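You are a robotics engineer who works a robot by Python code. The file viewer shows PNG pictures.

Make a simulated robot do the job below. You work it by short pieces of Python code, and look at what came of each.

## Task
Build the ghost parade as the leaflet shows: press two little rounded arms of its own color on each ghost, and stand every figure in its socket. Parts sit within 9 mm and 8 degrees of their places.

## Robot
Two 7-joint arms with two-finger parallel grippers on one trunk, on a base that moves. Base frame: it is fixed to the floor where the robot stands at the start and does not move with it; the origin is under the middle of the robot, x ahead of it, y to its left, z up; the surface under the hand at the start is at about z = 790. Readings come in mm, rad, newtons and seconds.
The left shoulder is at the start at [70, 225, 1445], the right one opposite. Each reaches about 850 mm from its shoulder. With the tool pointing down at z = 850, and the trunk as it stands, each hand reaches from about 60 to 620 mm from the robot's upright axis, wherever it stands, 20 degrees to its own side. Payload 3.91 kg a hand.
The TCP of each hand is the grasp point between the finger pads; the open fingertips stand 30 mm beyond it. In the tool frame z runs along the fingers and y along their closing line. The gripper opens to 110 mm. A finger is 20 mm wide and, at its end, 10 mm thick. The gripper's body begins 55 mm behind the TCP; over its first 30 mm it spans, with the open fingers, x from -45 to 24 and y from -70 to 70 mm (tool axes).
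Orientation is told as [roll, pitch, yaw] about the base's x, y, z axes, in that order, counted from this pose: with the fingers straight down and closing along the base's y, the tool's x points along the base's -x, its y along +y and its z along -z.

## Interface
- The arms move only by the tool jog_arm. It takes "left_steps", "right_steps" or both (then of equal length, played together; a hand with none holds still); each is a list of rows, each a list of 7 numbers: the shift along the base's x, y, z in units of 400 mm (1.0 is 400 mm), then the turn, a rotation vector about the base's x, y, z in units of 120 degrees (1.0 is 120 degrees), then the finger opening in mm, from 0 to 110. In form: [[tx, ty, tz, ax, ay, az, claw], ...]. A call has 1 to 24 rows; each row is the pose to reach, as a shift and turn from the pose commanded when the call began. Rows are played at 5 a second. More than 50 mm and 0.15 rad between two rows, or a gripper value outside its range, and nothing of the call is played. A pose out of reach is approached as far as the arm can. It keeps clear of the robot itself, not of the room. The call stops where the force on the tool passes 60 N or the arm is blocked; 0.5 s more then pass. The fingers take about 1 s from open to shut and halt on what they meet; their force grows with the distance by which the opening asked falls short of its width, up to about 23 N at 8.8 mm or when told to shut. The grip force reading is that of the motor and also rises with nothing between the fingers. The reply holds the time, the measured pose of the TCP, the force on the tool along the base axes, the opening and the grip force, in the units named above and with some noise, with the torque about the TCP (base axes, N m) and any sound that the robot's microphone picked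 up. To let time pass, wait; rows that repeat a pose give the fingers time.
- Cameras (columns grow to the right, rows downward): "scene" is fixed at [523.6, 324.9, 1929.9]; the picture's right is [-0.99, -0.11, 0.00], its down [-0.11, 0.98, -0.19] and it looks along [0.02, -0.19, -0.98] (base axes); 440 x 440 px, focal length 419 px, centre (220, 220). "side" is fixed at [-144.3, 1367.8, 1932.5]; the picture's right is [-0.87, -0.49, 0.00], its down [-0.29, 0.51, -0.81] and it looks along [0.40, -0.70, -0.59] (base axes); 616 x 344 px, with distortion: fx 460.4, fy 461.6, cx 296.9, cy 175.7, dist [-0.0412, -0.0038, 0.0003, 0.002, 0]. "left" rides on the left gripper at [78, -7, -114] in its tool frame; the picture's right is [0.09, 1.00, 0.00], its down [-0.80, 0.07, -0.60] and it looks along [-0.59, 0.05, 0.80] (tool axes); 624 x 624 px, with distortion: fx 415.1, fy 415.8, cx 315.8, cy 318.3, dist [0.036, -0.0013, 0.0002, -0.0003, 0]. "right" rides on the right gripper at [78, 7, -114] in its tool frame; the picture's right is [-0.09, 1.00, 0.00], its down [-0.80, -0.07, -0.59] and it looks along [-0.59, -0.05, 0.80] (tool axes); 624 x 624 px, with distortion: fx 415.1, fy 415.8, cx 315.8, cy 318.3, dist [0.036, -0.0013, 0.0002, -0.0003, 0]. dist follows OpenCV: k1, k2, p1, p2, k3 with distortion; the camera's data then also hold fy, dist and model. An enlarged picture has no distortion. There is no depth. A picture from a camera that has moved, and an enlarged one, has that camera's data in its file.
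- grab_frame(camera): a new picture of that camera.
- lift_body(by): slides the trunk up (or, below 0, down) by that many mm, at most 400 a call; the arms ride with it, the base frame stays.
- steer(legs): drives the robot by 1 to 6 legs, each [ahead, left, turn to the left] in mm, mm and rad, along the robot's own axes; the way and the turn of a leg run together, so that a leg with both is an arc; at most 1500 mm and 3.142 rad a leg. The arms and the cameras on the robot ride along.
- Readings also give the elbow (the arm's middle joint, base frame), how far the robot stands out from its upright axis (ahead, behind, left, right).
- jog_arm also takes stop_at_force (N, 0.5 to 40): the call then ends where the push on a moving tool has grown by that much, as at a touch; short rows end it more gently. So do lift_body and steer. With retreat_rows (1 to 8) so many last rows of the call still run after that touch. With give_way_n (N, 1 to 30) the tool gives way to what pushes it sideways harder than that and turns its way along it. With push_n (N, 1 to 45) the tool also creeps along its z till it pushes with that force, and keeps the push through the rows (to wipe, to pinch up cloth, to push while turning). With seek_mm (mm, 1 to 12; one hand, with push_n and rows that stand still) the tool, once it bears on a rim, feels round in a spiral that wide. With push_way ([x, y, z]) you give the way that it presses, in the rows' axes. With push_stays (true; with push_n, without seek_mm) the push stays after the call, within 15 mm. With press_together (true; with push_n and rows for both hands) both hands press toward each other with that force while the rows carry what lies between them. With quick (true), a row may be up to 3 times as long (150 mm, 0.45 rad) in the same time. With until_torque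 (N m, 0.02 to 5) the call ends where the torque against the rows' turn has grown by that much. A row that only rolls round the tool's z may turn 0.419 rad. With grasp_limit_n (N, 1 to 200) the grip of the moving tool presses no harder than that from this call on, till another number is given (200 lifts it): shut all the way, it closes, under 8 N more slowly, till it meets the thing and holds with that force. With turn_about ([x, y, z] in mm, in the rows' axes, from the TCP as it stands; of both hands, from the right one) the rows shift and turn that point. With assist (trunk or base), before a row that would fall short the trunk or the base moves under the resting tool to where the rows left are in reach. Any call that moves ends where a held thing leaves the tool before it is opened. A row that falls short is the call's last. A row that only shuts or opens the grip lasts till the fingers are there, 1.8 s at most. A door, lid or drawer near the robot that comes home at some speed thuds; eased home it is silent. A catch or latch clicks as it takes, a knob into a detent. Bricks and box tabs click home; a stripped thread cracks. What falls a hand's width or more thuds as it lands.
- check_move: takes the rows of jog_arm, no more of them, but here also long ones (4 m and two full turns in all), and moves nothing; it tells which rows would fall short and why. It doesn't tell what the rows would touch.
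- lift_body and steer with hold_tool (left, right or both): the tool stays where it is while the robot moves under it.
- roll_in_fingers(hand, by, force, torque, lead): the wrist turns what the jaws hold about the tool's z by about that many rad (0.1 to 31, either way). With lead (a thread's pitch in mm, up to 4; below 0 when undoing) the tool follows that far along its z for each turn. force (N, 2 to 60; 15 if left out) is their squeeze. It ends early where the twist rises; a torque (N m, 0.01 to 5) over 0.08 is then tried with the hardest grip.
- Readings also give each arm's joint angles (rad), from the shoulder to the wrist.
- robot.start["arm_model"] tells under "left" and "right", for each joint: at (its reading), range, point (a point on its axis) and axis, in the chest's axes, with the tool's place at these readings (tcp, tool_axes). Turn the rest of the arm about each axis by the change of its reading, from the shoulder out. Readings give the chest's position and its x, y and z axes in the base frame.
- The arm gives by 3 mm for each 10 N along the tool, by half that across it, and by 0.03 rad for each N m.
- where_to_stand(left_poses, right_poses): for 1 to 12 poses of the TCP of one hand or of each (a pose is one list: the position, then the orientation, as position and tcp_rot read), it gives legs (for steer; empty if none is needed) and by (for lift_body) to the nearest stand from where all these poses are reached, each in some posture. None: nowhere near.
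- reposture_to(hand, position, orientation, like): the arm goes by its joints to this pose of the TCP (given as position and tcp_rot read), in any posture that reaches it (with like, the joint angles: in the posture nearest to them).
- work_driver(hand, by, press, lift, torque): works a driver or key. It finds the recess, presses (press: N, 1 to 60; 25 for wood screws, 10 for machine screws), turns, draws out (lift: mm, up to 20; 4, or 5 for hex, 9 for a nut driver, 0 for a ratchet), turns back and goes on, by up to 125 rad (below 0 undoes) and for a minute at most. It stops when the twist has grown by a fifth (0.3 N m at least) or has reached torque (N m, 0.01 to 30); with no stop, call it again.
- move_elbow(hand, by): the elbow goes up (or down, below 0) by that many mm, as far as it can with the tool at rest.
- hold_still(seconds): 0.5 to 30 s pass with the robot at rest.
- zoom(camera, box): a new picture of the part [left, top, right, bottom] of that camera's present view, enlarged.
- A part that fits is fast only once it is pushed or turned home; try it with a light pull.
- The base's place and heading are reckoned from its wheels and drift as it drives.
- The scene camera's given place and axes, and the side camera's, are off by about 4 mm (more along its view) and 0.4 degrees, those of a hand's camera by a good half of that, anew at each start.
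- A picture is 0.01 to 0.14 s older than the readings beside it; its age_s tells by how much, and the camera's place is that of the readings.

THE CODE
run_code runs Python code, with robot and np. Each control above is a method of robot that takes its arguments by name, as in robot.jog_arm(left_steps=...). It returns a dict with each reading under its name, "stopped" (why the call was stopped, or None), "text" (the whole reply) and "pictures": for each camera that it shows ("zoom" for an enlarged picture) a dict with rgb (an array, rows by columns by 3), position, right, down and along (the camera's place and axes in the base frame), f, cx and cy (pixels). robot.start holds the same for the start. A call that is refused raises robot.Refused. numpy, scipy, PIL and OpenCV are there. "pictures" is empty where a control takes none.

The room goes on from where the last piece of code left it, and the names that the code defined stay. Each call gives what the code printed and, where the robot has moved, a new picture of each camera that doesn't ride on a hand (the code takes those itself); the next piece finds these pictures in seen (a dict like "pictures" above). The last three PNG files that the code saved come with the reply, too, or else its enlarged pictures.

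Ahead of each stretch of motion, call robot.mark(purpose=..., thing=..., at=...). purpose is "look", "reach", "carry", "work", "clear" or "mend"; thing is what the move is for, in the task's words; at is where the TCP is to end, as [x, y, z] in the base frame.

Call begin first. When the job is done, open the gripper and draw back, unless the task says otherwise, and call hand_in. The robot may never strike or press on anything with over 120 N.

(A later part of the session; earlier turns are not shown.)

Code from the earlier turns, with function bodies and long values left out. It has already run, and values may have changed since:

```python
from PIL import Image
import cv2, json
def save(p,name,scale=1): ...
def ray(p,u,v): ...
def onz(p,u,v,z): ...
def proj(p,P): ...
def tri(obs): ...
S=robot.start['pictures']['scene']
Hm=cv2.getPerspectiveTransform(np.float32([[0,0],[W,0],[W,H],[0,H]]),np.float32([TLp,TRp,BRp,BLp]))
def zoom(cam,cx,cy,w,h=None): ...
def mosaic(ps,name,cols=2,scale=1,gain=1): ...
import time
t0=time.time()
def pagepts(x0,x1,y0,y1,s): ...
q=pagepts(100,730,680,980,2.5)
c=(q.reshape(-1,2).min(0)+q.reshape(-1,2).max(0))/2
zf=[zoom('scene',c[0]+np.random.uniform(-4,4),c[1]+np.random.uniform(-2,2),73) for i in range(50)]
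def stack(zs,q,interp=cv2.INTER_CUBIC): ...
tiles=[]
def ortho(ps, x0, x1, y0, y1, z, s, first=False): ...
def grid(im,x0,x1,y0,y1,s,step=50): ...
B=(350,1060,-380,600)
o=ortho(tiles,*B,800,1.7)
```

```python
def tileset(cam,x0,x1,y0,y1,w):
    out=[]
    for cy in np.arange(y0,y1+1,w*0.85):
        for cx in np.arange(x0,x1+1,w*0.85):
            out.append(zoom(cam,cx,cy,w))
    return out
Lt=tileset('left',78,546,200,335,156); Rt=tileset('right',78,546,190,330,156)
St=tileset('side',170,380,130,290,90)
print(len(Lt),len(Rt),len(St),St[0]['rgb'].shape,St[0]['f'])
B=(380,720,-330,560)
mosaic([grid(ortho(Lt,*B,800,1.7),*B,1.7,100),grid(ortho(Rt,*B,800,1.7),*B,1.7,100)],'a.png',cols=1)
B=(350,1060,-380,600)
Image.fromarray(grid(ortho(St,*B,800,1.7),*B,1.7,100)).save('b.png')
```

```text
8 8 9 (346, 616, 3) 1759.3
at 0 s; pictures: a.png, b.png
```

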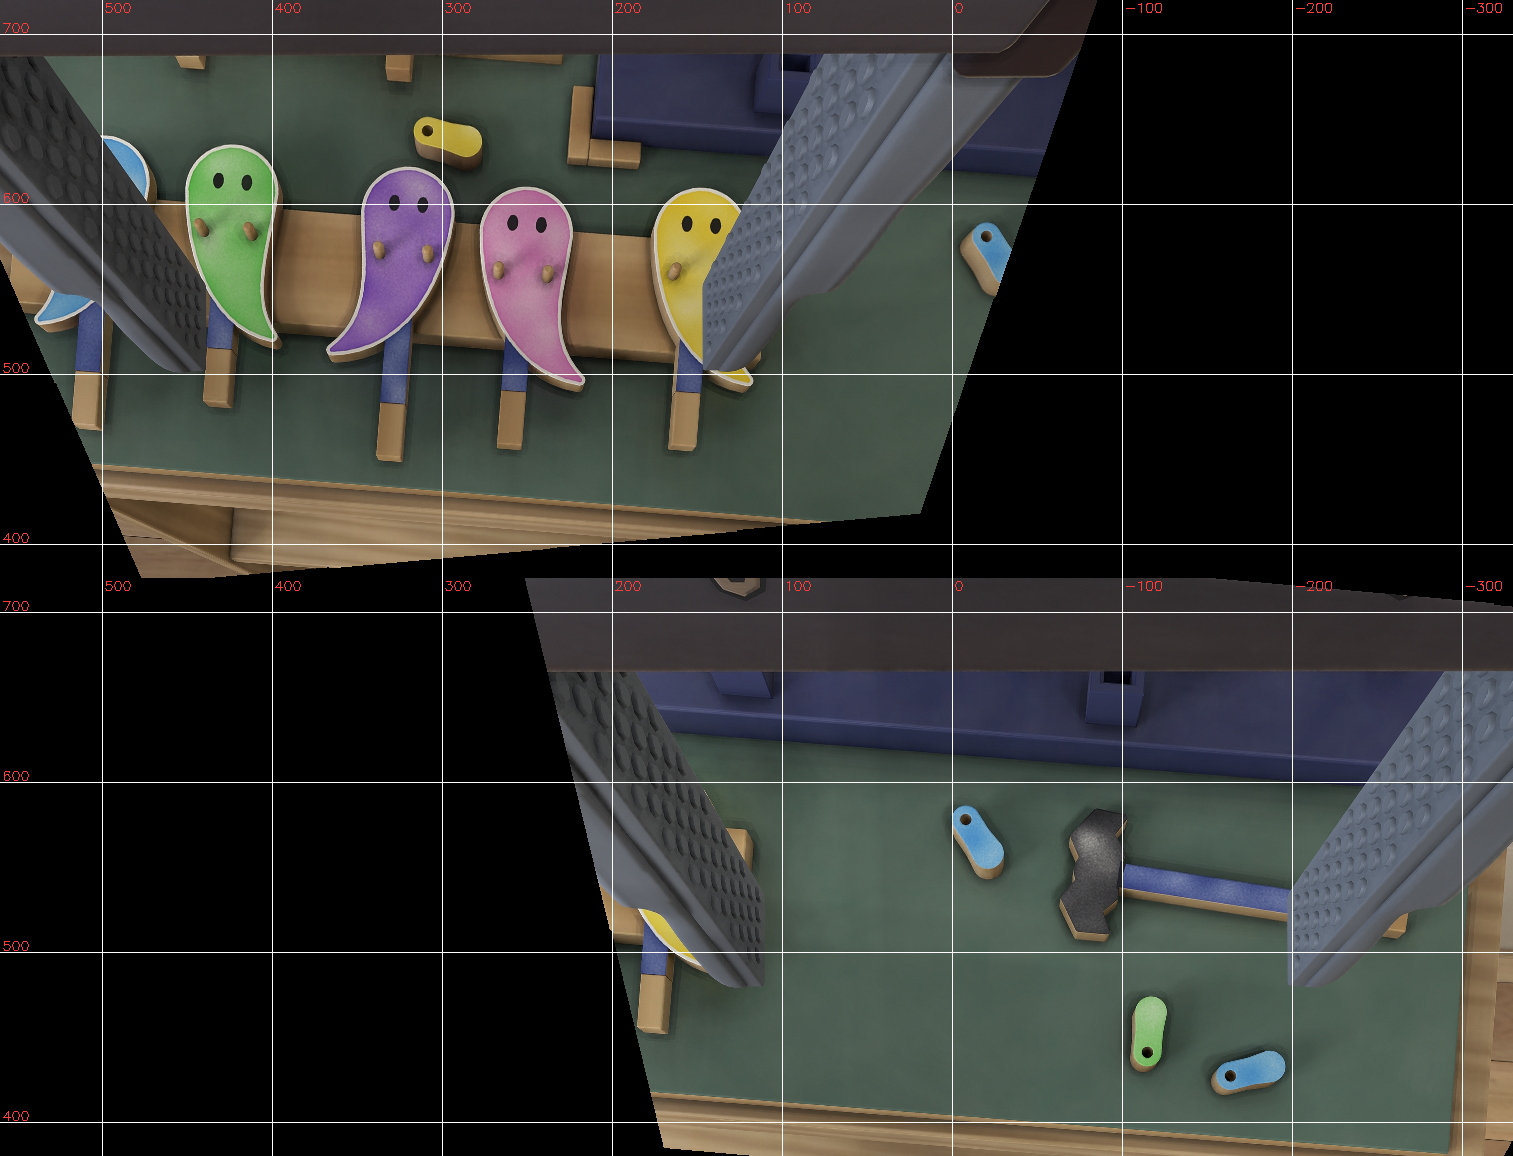

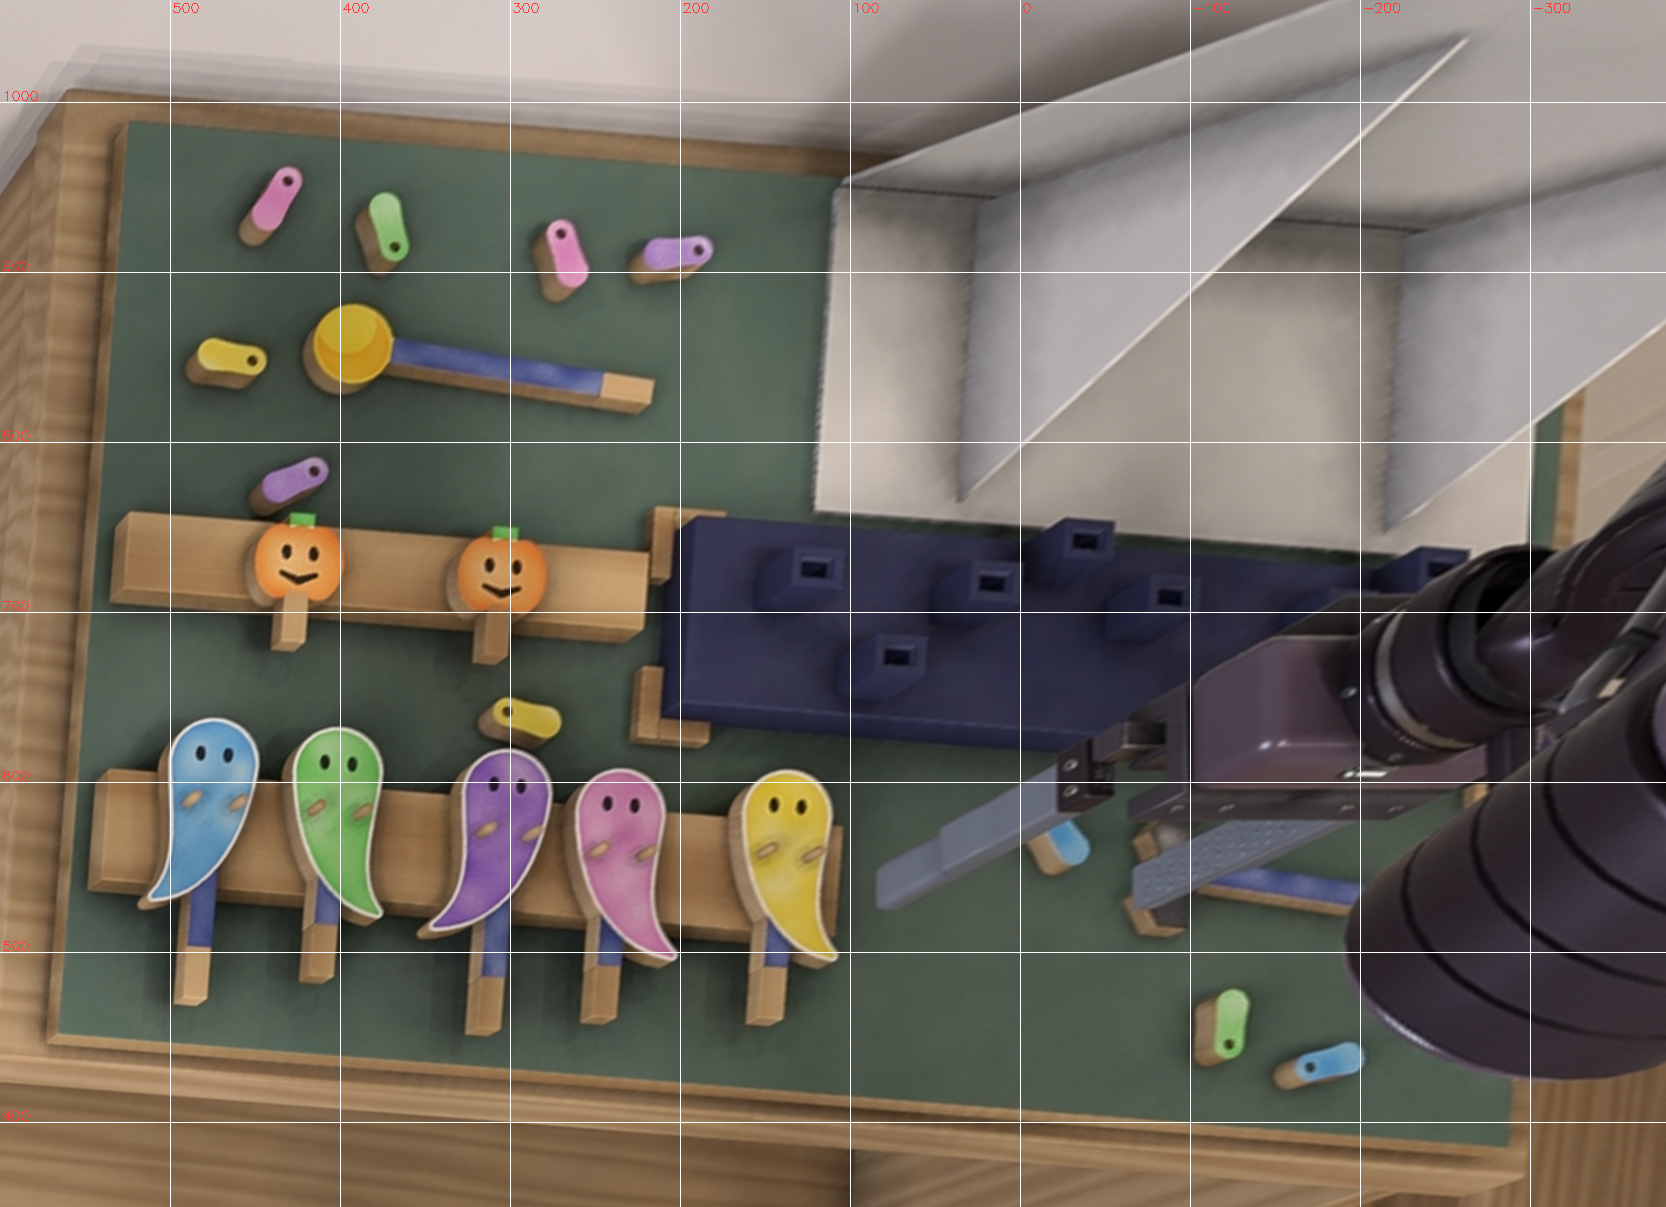

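```python
from scipy import ndimage as ndi
from scipy.optimize import least_squares
from scipy.spatial.transform import Rotation as Rot
def blob(ps,x,y,z=800,r=9,s=8,dbg=None):
    B=(x-r,x+r,y-r,y+r); im=ortho(ps,*B,z,s).astype(float)
    n=im.shape[0]; g=ndi.gaussian_filter(im.max(-1),1.0)
    yy,xx=np.mgrid[:n,:im.shape[1]]; rr=np.hypot(yy-n/2,xx-n/2)/s
    gg=g.copy(); gg[rr>3.5]=999; i,j=np.unravel_index(gg.argmin(),gg.shape)
    rr2=np.hypot(yy-i,xx-j)/s
    hi=np.percentile(g[(rr2>4.5)&(rr2<6.5)],70); lo=g[i,j]
    m=g<lo+0.6*(hi-lo); lab,_=ndi.label(m); m=ndi.binary_fill_holes(lab==lab[i,j])
    ci,cj=ndi.center_of_mass(m)
    if dbg is not None:
        d=im.astype(np.uint8).copy(); d[m^ndi.binary_erosion(m)]=(255,0,0); dbg.append(cv2.resize(d,(144,144)))
    return np.array([x+r-(ci+0.5)/s,y+r-(cj+0.5)/s,z]),m.sum()/s/s
def oS(c,r): return (1060-r/1.7,600-c/1.7)
def oL(c,r): return (720-r/1.7,560-c/1.7)
def oR(c,r): return (720-(r-578)/1.7,560-c/1.7)
F={ # name: scene, side, left, right (ortho picture px)
'pk1':((289,197),(288,181),None,None),'gr1':((396,263),(395,247),None,None),'pk2':((563,250),(561,234),None,None),'pu1':((702,266),(699,250),None,None),
'ye1':((252,377),(252,361),None,None),'pu2':((314,487),(314,471),None,None),'ye2':((506,728),(507,711),(427,131),None),
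'bl1':((1055,834),None,(986,236),(965,819)),'gr2':((1233,1064),(1229,1044),None,(1147,1052)),'bl2':((1314,1087),(1310,1067),None,(1230,1076)),
'eblL':((182,779),(201,753),None,None),'eblR':((210,782),(228,755),None,None),
'egrL':((307,789),(325,762),(218,181),None),'egrR':((334,791),(352,764),(247,183),None),
'epuL':((476,811),(494,784),(394,203),None),'epuR':((504,813),(521,786),(423,205),None),
'epkL':((591,831),(608,804),(513,223),None),'epkR':((618,833),(635,806),(541,225),None),
'eyeL':((759,832),(774,805),(687,224),None),'eyeR':((786,834),(801,807),(715,226),None),
'p1L':((269,578),(287,552),None,None),'p1R':((296,580),(314,554),None,None),'p2L':((473,592),(490,566),None,None),'p2R':((500,594),(517,568),None,None)}
sets=[tiles,St,Lt,Rt]; conv=[oS,oS,oL,oR]
OBS=[]; dbg=[]
for k,v in F.items():
    for ci,e in enumerate(v):
        if e is None: continue
        P,a=blob(sets[ci],*conv[ci](*e),dbg=dbg); OBS.append((k,ci,P))
mosaic(dbg,'a.png',cols=10)
```

```text
at 0 s; pictures: a.png
```

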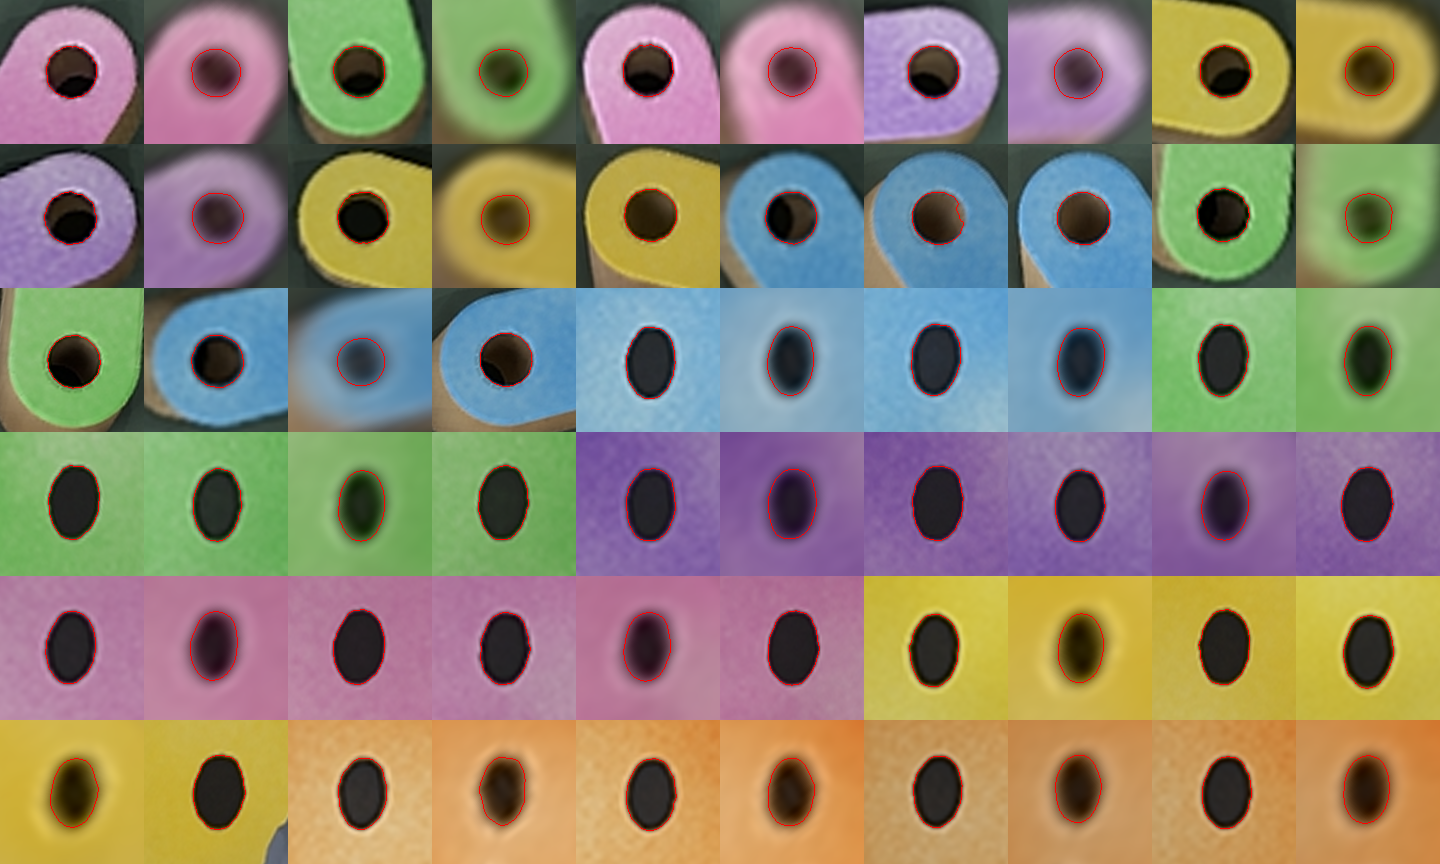

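```python
cpos=[np.array(s[0]['position'],float) for s in sets]
names=list(F); grp=lambda k: 1 if k[0]=='e' else (2 if k[:2] in('p1','p2') else 0)
def unpack(x):
    cams=x[:24].reshape(4,6); zs=x[24:27]; xy=x[27:].reshape(-1,2)
    return cams,{k:np.array([*xy[i],zs[grp(k)]]) for i,k in enumerate(names)}
def res(x):
    cams,pts=unpack(x); r=[]
    for k,ci,P in OBS:
        o=cpos[ci]+cams[ci,:3]; d=Rot.from_rotvec(cams[ci,3:]).apply(P-cpos[ci]); X=pts[k]
        Q=o+d*(X[2]-o[2])/d[2]; r+=list((Q-X)[:2]/(0.3 if ci==1 else 0.15))
    for ci in range(4):
        sp,sr=(3,0.3) if ci<2 else (1.6,0.17)
        r+=list(cams[ci,:3]/sp)+list(cams[ci,3:]/np.radians(sr))
    return np.array(r)
x0=np.r_[np.zeros(24),805,820,820,np.concatenate([[P[:2] for k2,ci,P in OBS if k2==k][0] for k in names])]
sol=least_squares(res,x0,x_scale='jac'); cams,pts=unpack(sol.x)
np.set_printoptions(precision=2,suppress=True,linewidth=160)
print(cams[:,:3],np.degrees(cams[:,3:]),np.sqrt(np.mean(sol.fun**2)))
C=np.linalg.inv(sol.jac.T@sol.jac); print(np.sqrt(np.diag(C))[24:31])
for k in names: print(k,pts[k])
def corr(p,c):
    q=dict(p); R=Rot.from_rotvec(c[3:]); q['position']=np.array(p['position'])+c[:3]
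    for a in('right','down','along'): q[a]=R.apply(np.array(p[a],float))
    return q
CT=[[corr(p,cams[i]) for p in sets[i]] for i in range(4)]
```

```text
[[ 0.66  1.63 -0.79]
 [ 0.29  1.47 -2.56]
 [-1.6  -0.05  1.03]
 [ 1.33 -0.83 -0.08]] [[ 0.21 -0.06  0.14]
 [-0.19 -0.02 -0.11]
 [ 0.13 -0.04 -0.  ]
 [-0.06 -0.1  -0.05]] 0.2602365552526586
[1.58 1.54 1.56 1.9  1.5  1.82 1.46]
pk1 [941.11 435.69 812.41]
gr1 [902.84 373.33 812.41]
pk2 [910.67 276.17 812.41]
pu1 [901.22 195.72 812.41]
ye1 [836.41 456.75 812.41]
pu2 [772.14 420.79 812.41]
ye2 [632.17 308.22 812.41]
bl1 [571.29 -10.21 812.41]
gr2 [ 438.37 -113.67  812.41]
bl2 [ 424.9  -160.99  812.41]
eblL [601.32 495.18 822.45]
eblR [600.05 479.36 822.45]
egrL [596.08 423.45 822.45]
egrR [594.86 407.63 822.45]
epuL [583.54 325.62 822.45]
epuR [582.25 309.84 822.45]
epkL [572.3  259.84 822.45]
epkR [571.06 244.05 822.45]
eyeL [571.57 163.19 822.45]
eyeR [570.34 147.38 822.45]
p1L [717.51 445.29 822.44]
p1R [716.22 429.65 822.44]
p2L [709.86 327.8  822.44]
p2R [708.6  312.11 822.44]
at 0 s; pictures: none, as the robot has not moved
```

```python
def feat(im):
    g=cv2.cvtColor(im,cv2.COLOR_RGB2GRAY).astype(np.float32); g=np.log(g+10)
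    g=cv2.GaussianBlur(g,(0,0),2.5); return np.hypot(cv2.Sobel(g,cv2.CV_32F,1,0),cv2.Sobel(g,cv2.CV_32F,0,1))
def sweep(x,y,r,a,b,zs,ry=None):
    ry=ry or r; out=[]
    for z in zs:
        B=(x-r,x+r,y-ry,y+ry); A=feat(ortho(CT[a],*B,z,4)); Bm=feat(ortho(CT[b],*B,z,4))
        out.append(np.corrcoef(A.ravel(),Bm.ravel())[0,1])
    i=int(np.argmax(out)); return float(zs[i]),round(out[i],2)
zs=np.arange(785,850,0.5)
for n,x,y,r,ry,prs in [('moon',850,396,15,15,[1]),('moon stick edge',825,250,5,8,[1]),('pink stick',478,260,5,5,[1,2]),('yellow stick',478,162,5,5,[1,2,3]),('purple stick',472,326,5,5,[1,2]),
   ('sock1',697,152,9,13,[1]),('sock2',647,105,9,13,[1]),('sock3',688,51,9,13,[1]),('sock4',712,-3,9,13,[1]),('mat corner',985,520,6,6,[1]),('mat corner2',452,562,6,6,[1]),('bat',540,-85,30,12,[3]),('leaf',755,118,8,8,[1])]:
    print(n,[sweep(x,y,r,0,b,zs,ry) for b in prs])
B=(430,640,110,560)
mosaic([grid(ortho(CT[i],*B,822.4,3.5),*B,3.5,50) for i in (0,2)],'a.png',cols=1)
```

```text
moon [(810.5, np.float64(0.92))]
moon stick edge [(810.0, np.float64(0.88))]
pink stick [(823.0, np.float64(0.89)), (823.0, np.float64(0.97))]
yellow stick [(823.0, np.float64(0.91)), (822.5, np.float64(0.99)), (822.0, np.float64(0.98))]
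purple stick [(823.0, np.float64(0.79)), (823.0, np.float64(0.97))]
sock1 [(838.5, np.float64(0.61))]
sock2 [(839.0, np.float64(0.66))]
sock3 [(838.5, np.float64(0.56))]
sock4 [(839.5, np.float64(0.59))]
mat corner [(804.0, np.float64(0.59))]
mat corner2 [(802.0, np.float64(0.55))]
bat [(810.0, np.float64(0.71))]
leaf [(804.5, np.float64(0.85))]
at 0 s; pictures: a.png
```

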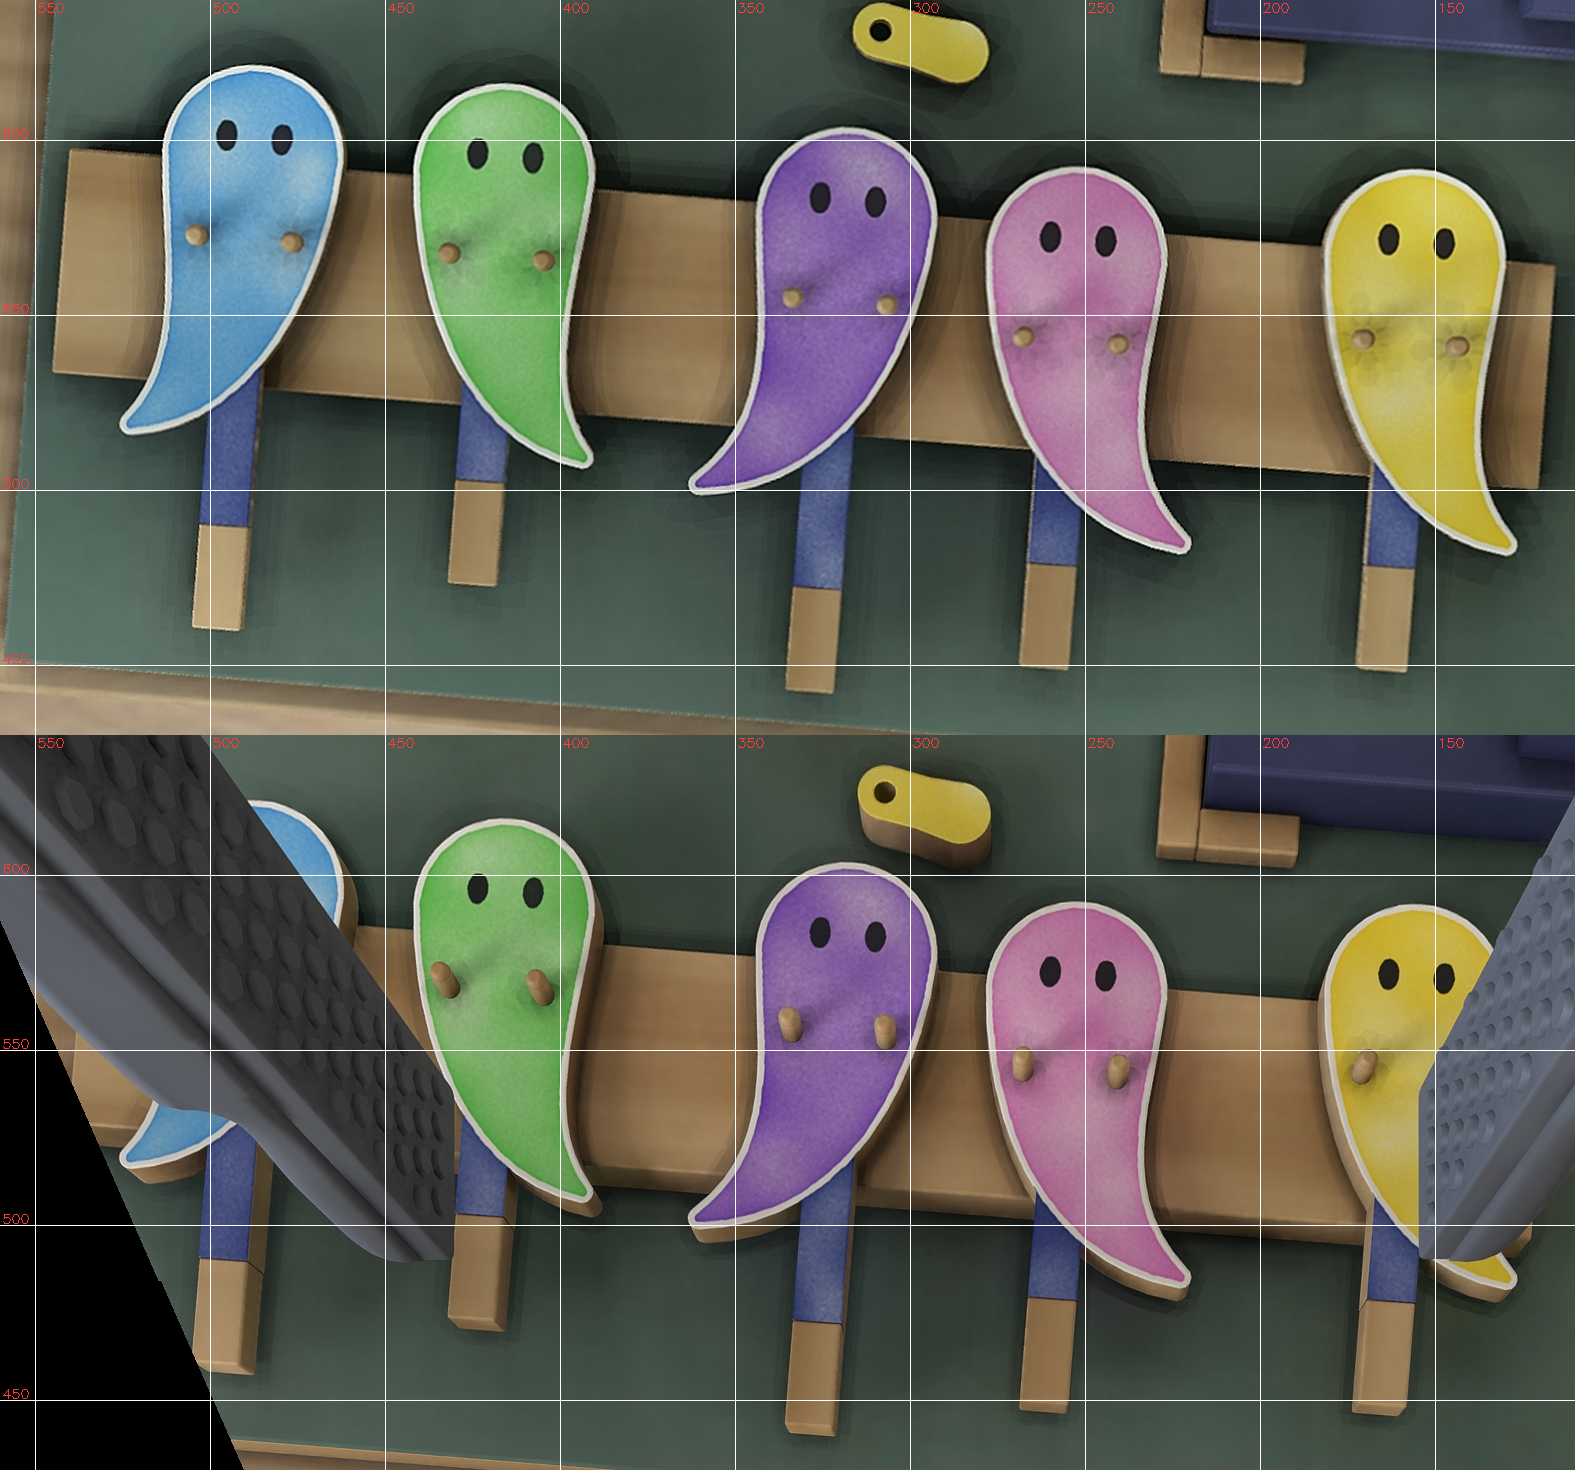

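```python
def orthoA(ps,c,ang,ru,rv,s):
    # centre c(x,y,z); picture up = direction ang
    U=np.array([np.cos(ang),np.sin(ang),0]); V=np.array([-np.sin(ang),np.cos(ang),0])
    return orthoP(ps,c,U,V,ru,rv,s)
def orthoP(ps,c,U,V,ru,rv,s):
    us=ru-(np.arange(int(2*ru*s))+0.5)/s; vs=rv-(np.arange(int(2*rv*s))+0.5)/s
    P=np.asarray(c,float)+us[:,None,None]*U+vs[None,:,None]*V
    acc=np.zeros(P.shape); wt=np.zeros(P.shape[:2])
    for p in ps:
        uv=proj(p,P); u=uv[...,0]-0.5; v=uv[...,1]-0.5; h,w=p['rgb'].shape[:2]
        m=np.clip(np.minimum(np.minimum(u,w-1-u),np.minimum(v,h-1-v)),0,30)
        if m.max()<=0: continue
        im=cv2.remap(np.asarray(p['rgb']).astype(np.float32),u.astype(np.float32),v.astype(np.float32),cv2.INTER_CUBIC)
        acc+=im*m[...,None]; wt+=m
    return np.clip(acc/np.maximum(wt,1e-6)[...,None],0,255).astype(np.uint8)
def ticks(im,s,step=5,gain=1,cross=True):
    im=np.ascontiguousarray(np.clip(im.astype(float)*gain,0,255).astype(np.uint8)); h,w=im.shape[:2]
    for i in range(-40,41):
        for j in range(-40,41):
            r=int(h/2+i*step*s); c=int(w/2+j*step*s)
            if 0<=r<h and 0<=c<w: cv2.circle(im,(c,r),1 if (i or j) else 2,(255,0,0) if (i==0 or j==0) else (255,255,0),-1)
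    return im
so=[(772,614),(854,702),(950,629),(1045,587),(1130,644),(1213,731),(1310,658),(1403,616),(1489,672)]
def s2true(c,r,z):
    P=np.array([*oS(c,r),800.]); d=Rot.from_rotvec(cams[0,3:]).apply(P-cpos[0]); o=cpos[0]+cams[0,:3]
    return o+d*(z-o[2])/d[2]
SO=np.array([s2true(*e,838.5) for e in so]); print(SO)
m=SO[::2]; TH=np.arctan2(-(m[0,0]-m[-1,0]),(m[0,1]-m[-1,1])); print(np.degrees(TH))
U=np.array([np.cos(TH),np.sin(TH),0]); V=np.array([-np.sin(TH),np.cos(TH),0]); Z=np.array([0,0,1.])
print(np.c_[(SO-SO[4])@U,(SO-SO[4])@V])
mosaic([ticks(orthoA(CT[0],c,TH,20,20,12),12,5,2) for c in SO],'a.png',cols=3)
```

```text
[[ 694.93  158.26  838.5 ]
 [ 645.08  111.64  838.5 ]
 [ 686.61   57.31  838.5 ]
 [ 710.54    3.52  838.5 ]
 [ 678.29  -44.7   838.5 ]
 [ 629.04  -91.81  838.5 ]
 [ 670.55 -146.64  838.5 ]
 [ 694.46 -199.22  838.5 ]
 [ 662.81 -247.94  838.5 ]]
-4.5217052882895175
[[   0.59  203.64]
 [ -45.44  153.24]
 [   0.25  102.35]
 [  28.34   50.61]
 [   0.      0.  ]
 [ -45.38  -50.84]
 [   0.32 -102.23]
 [  28.3  -152.77]
 [   0.59 -203.82]]
at 0 s; pictures: a.png
```

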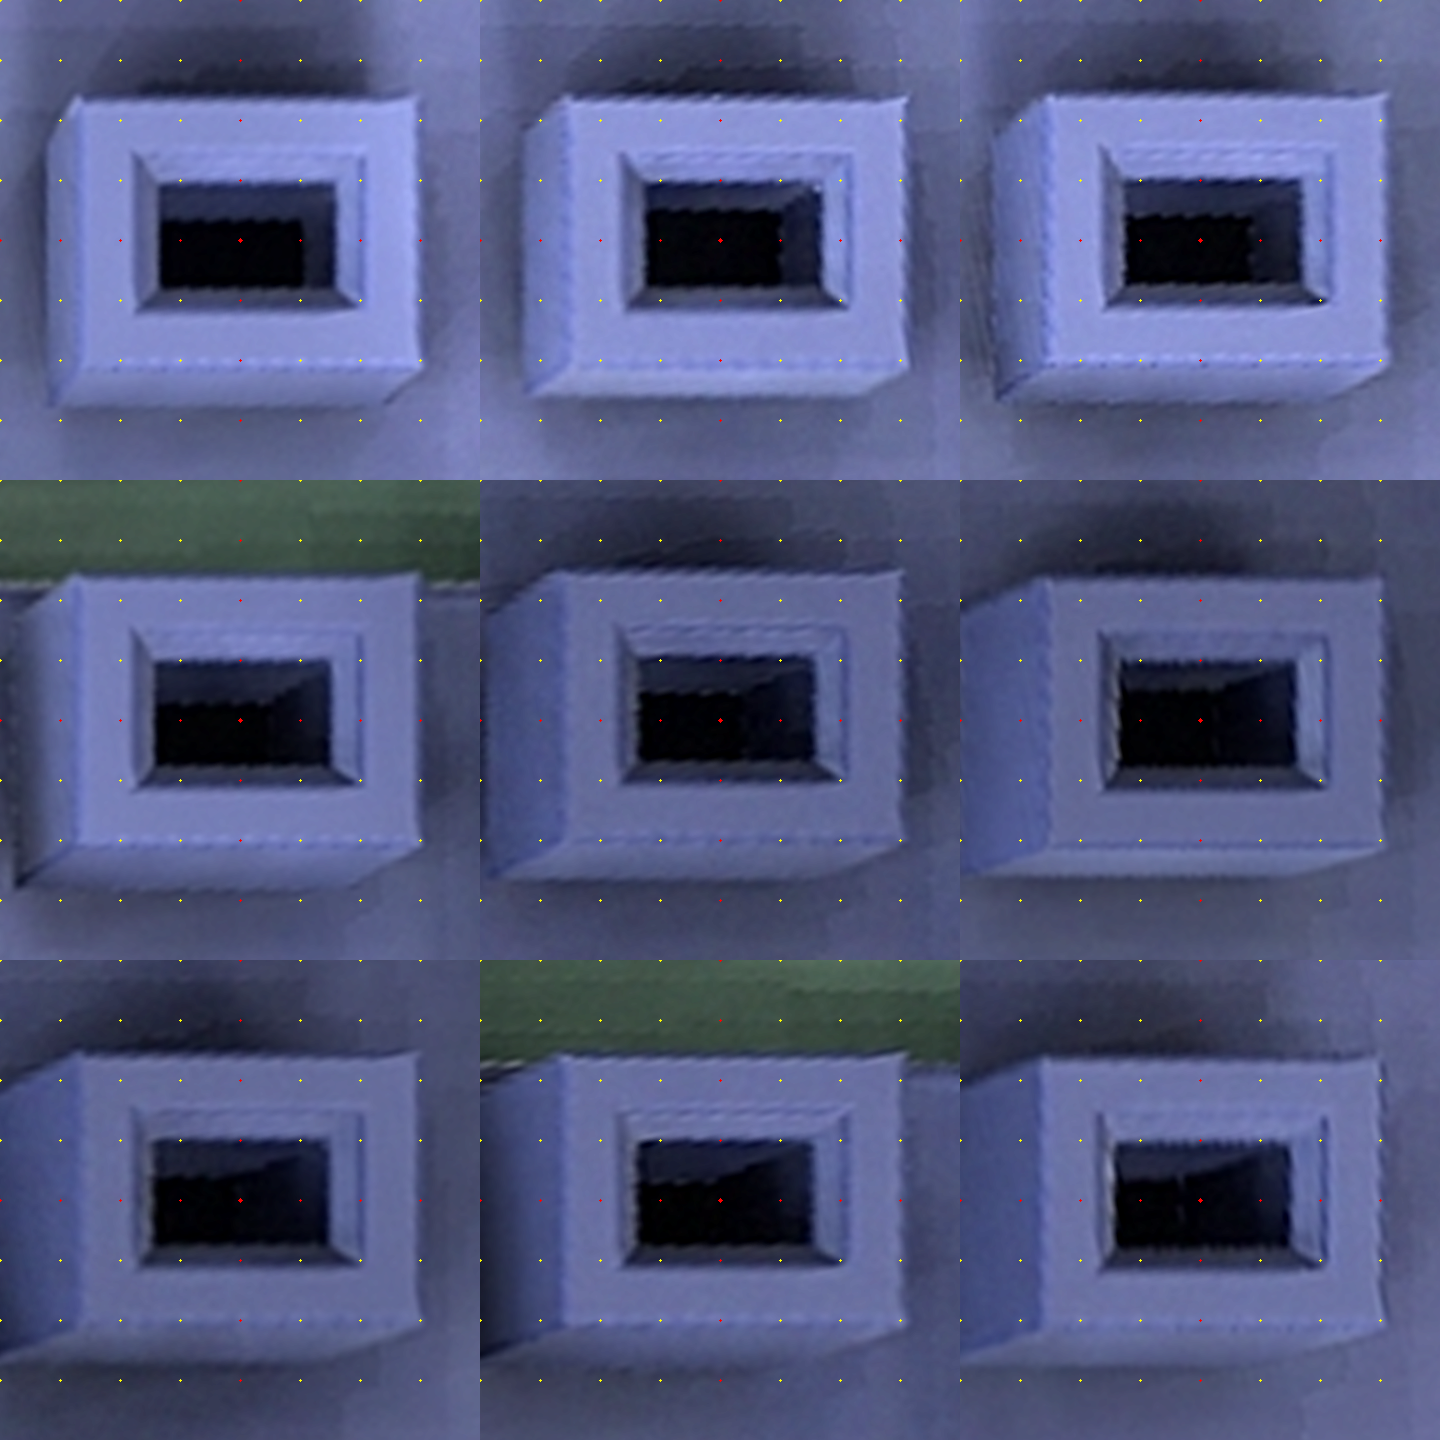

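```python
C0=SO[4]+1.2*U-1.05*V
SOCK={n:C0+u*U+v*V for n,u,v in [('pk',0,204),('p1',-46,153),('bl',0,102),('moon',28,51),('ye',0,0),('p2',-46,-51),('pu',0,-102),('bat',28,-153),('gr',0,-204)]}
EY={g:(pts['e'+g+'L']+pts['e'+g+'R'])/2 for g in('bl','gr','pu','pk','ye')}
for g in EY: d=pts['e'+g+'L']-pts['e'+g+'R']; print(g,EY[g],np.degrees(np.arctan2(-d[0],d[1])))
mosaic([ticks(orthoA(CT[0],EY[g]-60*U,TH,90,30,6),6,5,1.2) for g in EY],'a.png',cols=5)
mosaic([ticks(orthoA(CT[i],EY[g]-28*U,TH,12,22,12),12,2,1.2) for g in('pk','pu','gr') for i in (0,2,1)],'b.png',cols=3)
```

```text
bl [600.68 487.27 822.45] -4.583112914409362
gr [595.47 415.54 822.45] -4.398070233894935
pu [582.89 317.73 822.45] -4.660495834438947
pk [571.68 251.95 822.45] -4.487398795222418
ye [570.95 155.29 822.45] -4.440695868702535
at 0 s; pictures: a.png, b.png
```

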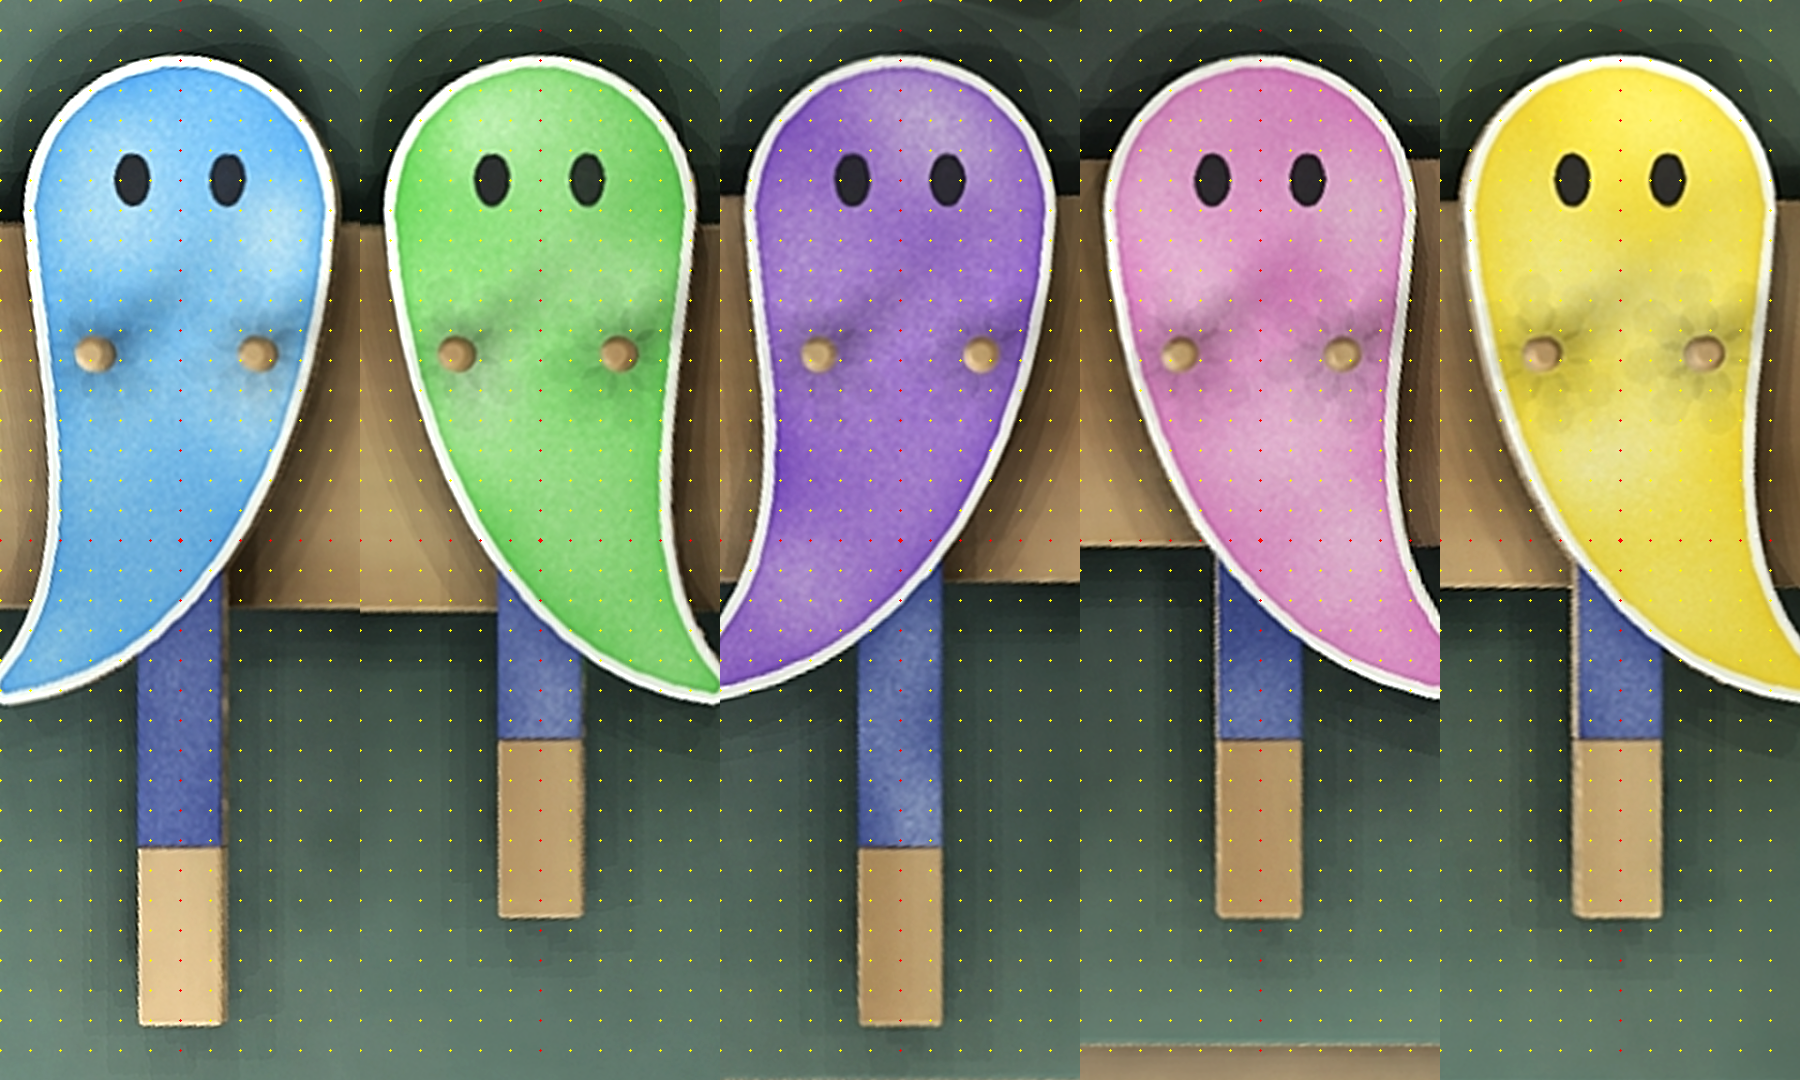

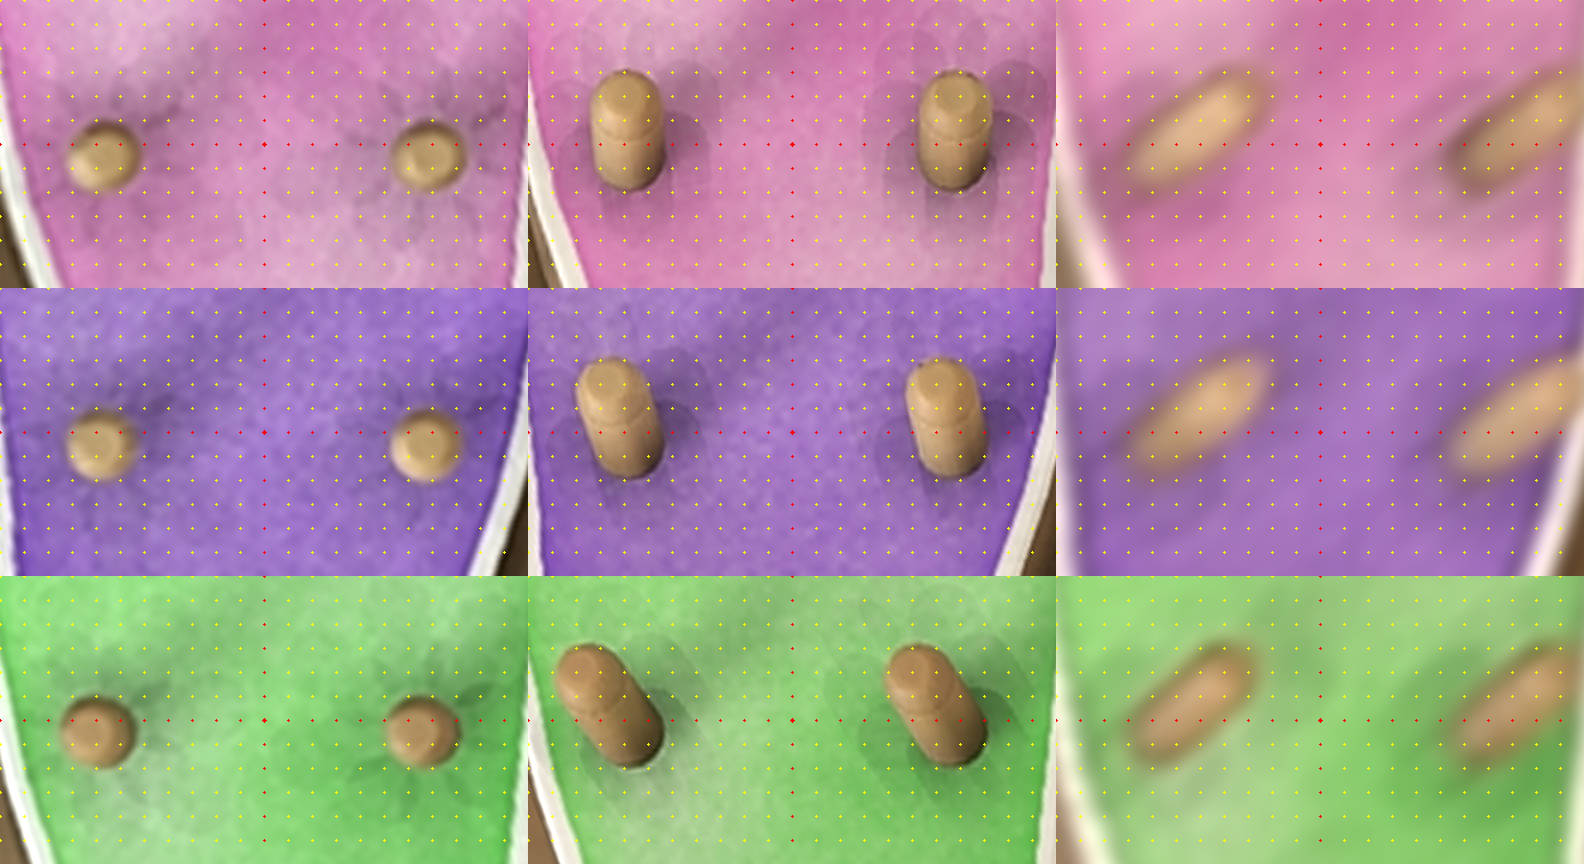

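```python
def armfit(ps,hole,z=None,s=8,r=38):
    c=np.array(hole,float); im=orthoA(ps,c,0,r,r,s); n=im.shape[0]
    lab=cv2.cvtColor(cv2.GaussianBlur(im,(0,0),1),cv2.COLOR_RGB2LAB).astype(float)
    yy,xx=np.mgrid[:n,:n]; rr=np.hypot(yy+.5-n/2,xx+.5-n/2)/s
    ref=np.median(lab[(rr>4.5)&(rr<7)],0); d=np.sqrt(((lab-ref)**2*[0.25,1,1]).sum(-1))
    m=d<27; L,_=ndi.label(ndi.binary_opening(m,iterations=3)); k=np.bincount(L[(rr>4.5)&(rr<7)]).argmax(); m=ndi.binary_fill_holes(L==k)
    ci,cj=ndi.center_of_mass(m); dx,dy=-(ci+.5-n/2)/s,-(cj+.5-n/2)/s
    return np.arctan2(dy,dx),np.hypot(dx,dy),m.sum()/s/s
AR={}
for k in names[:10]:
    a,l,ar=armfit(CT[0],pts[k]); AR[k]=(pts[k].copy(),a); print(k,pts[k],round(np.degrees(a),1),round(l,1),round(ar))
mosaic([ticks(orthoA(CT[0],AR[k][0]+12*np.array([np.cos(AR[k][1]),np.sin(AR[k][1]),0]),AR[k][1],25,15,10),10,2) for k in AR],'a.png',cols=5)
mo=s2true(520,380,810.4); ba=s2true(1325,908,810.4); print(mo,ba)
P1=(pts['p1L']+pts['p1R'])/2; P2=(pts['p2L']+pts['p2R'])/2
mosaic([ticks(orthoA(CT[0],mo,np.radians(81.5),130,40,5),5,5),ticks(orthoA(CT[0],ba,np.radians(81.5),130,40,5),5,5),np.vstack([ticks(orthoA(CT[0],P-15*U,TH,65,40,5),5,5) for P in (P1,P2)])],'b.png',cols=3)
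```

```text
pk1 [941.11 435.69 812.41] 148.8 12.4 597
gr1 [902.84 373.33 812.41] 14.5 12.4 596
pk2 [910.67 276.17 812.41] -163.2 12.4 599
pu1 [901.22 195.72 812.41] 95.8 12.3 598
ye1 [836.41 456.75 812.41] 80.6 12.4 594
pu2 [772.14 420.79 812.41] 113.1 12.4 599
ye2 [632.17 308.22 812.41] -105.4 12.3 593
bl1 [571.29 -10.21 812.41] -146.8 12.4 607
gr2 [ 438.37 -113.67  812.41] -4.7 12.3 602
bl2 [ 424.9  -160.99  812.41] -76.6 12.3 603
[835.39 300.94 810.4 ] [ 528.95 -167.82  810.4 ]
at 0 s; pictures: a.png, b.png
```

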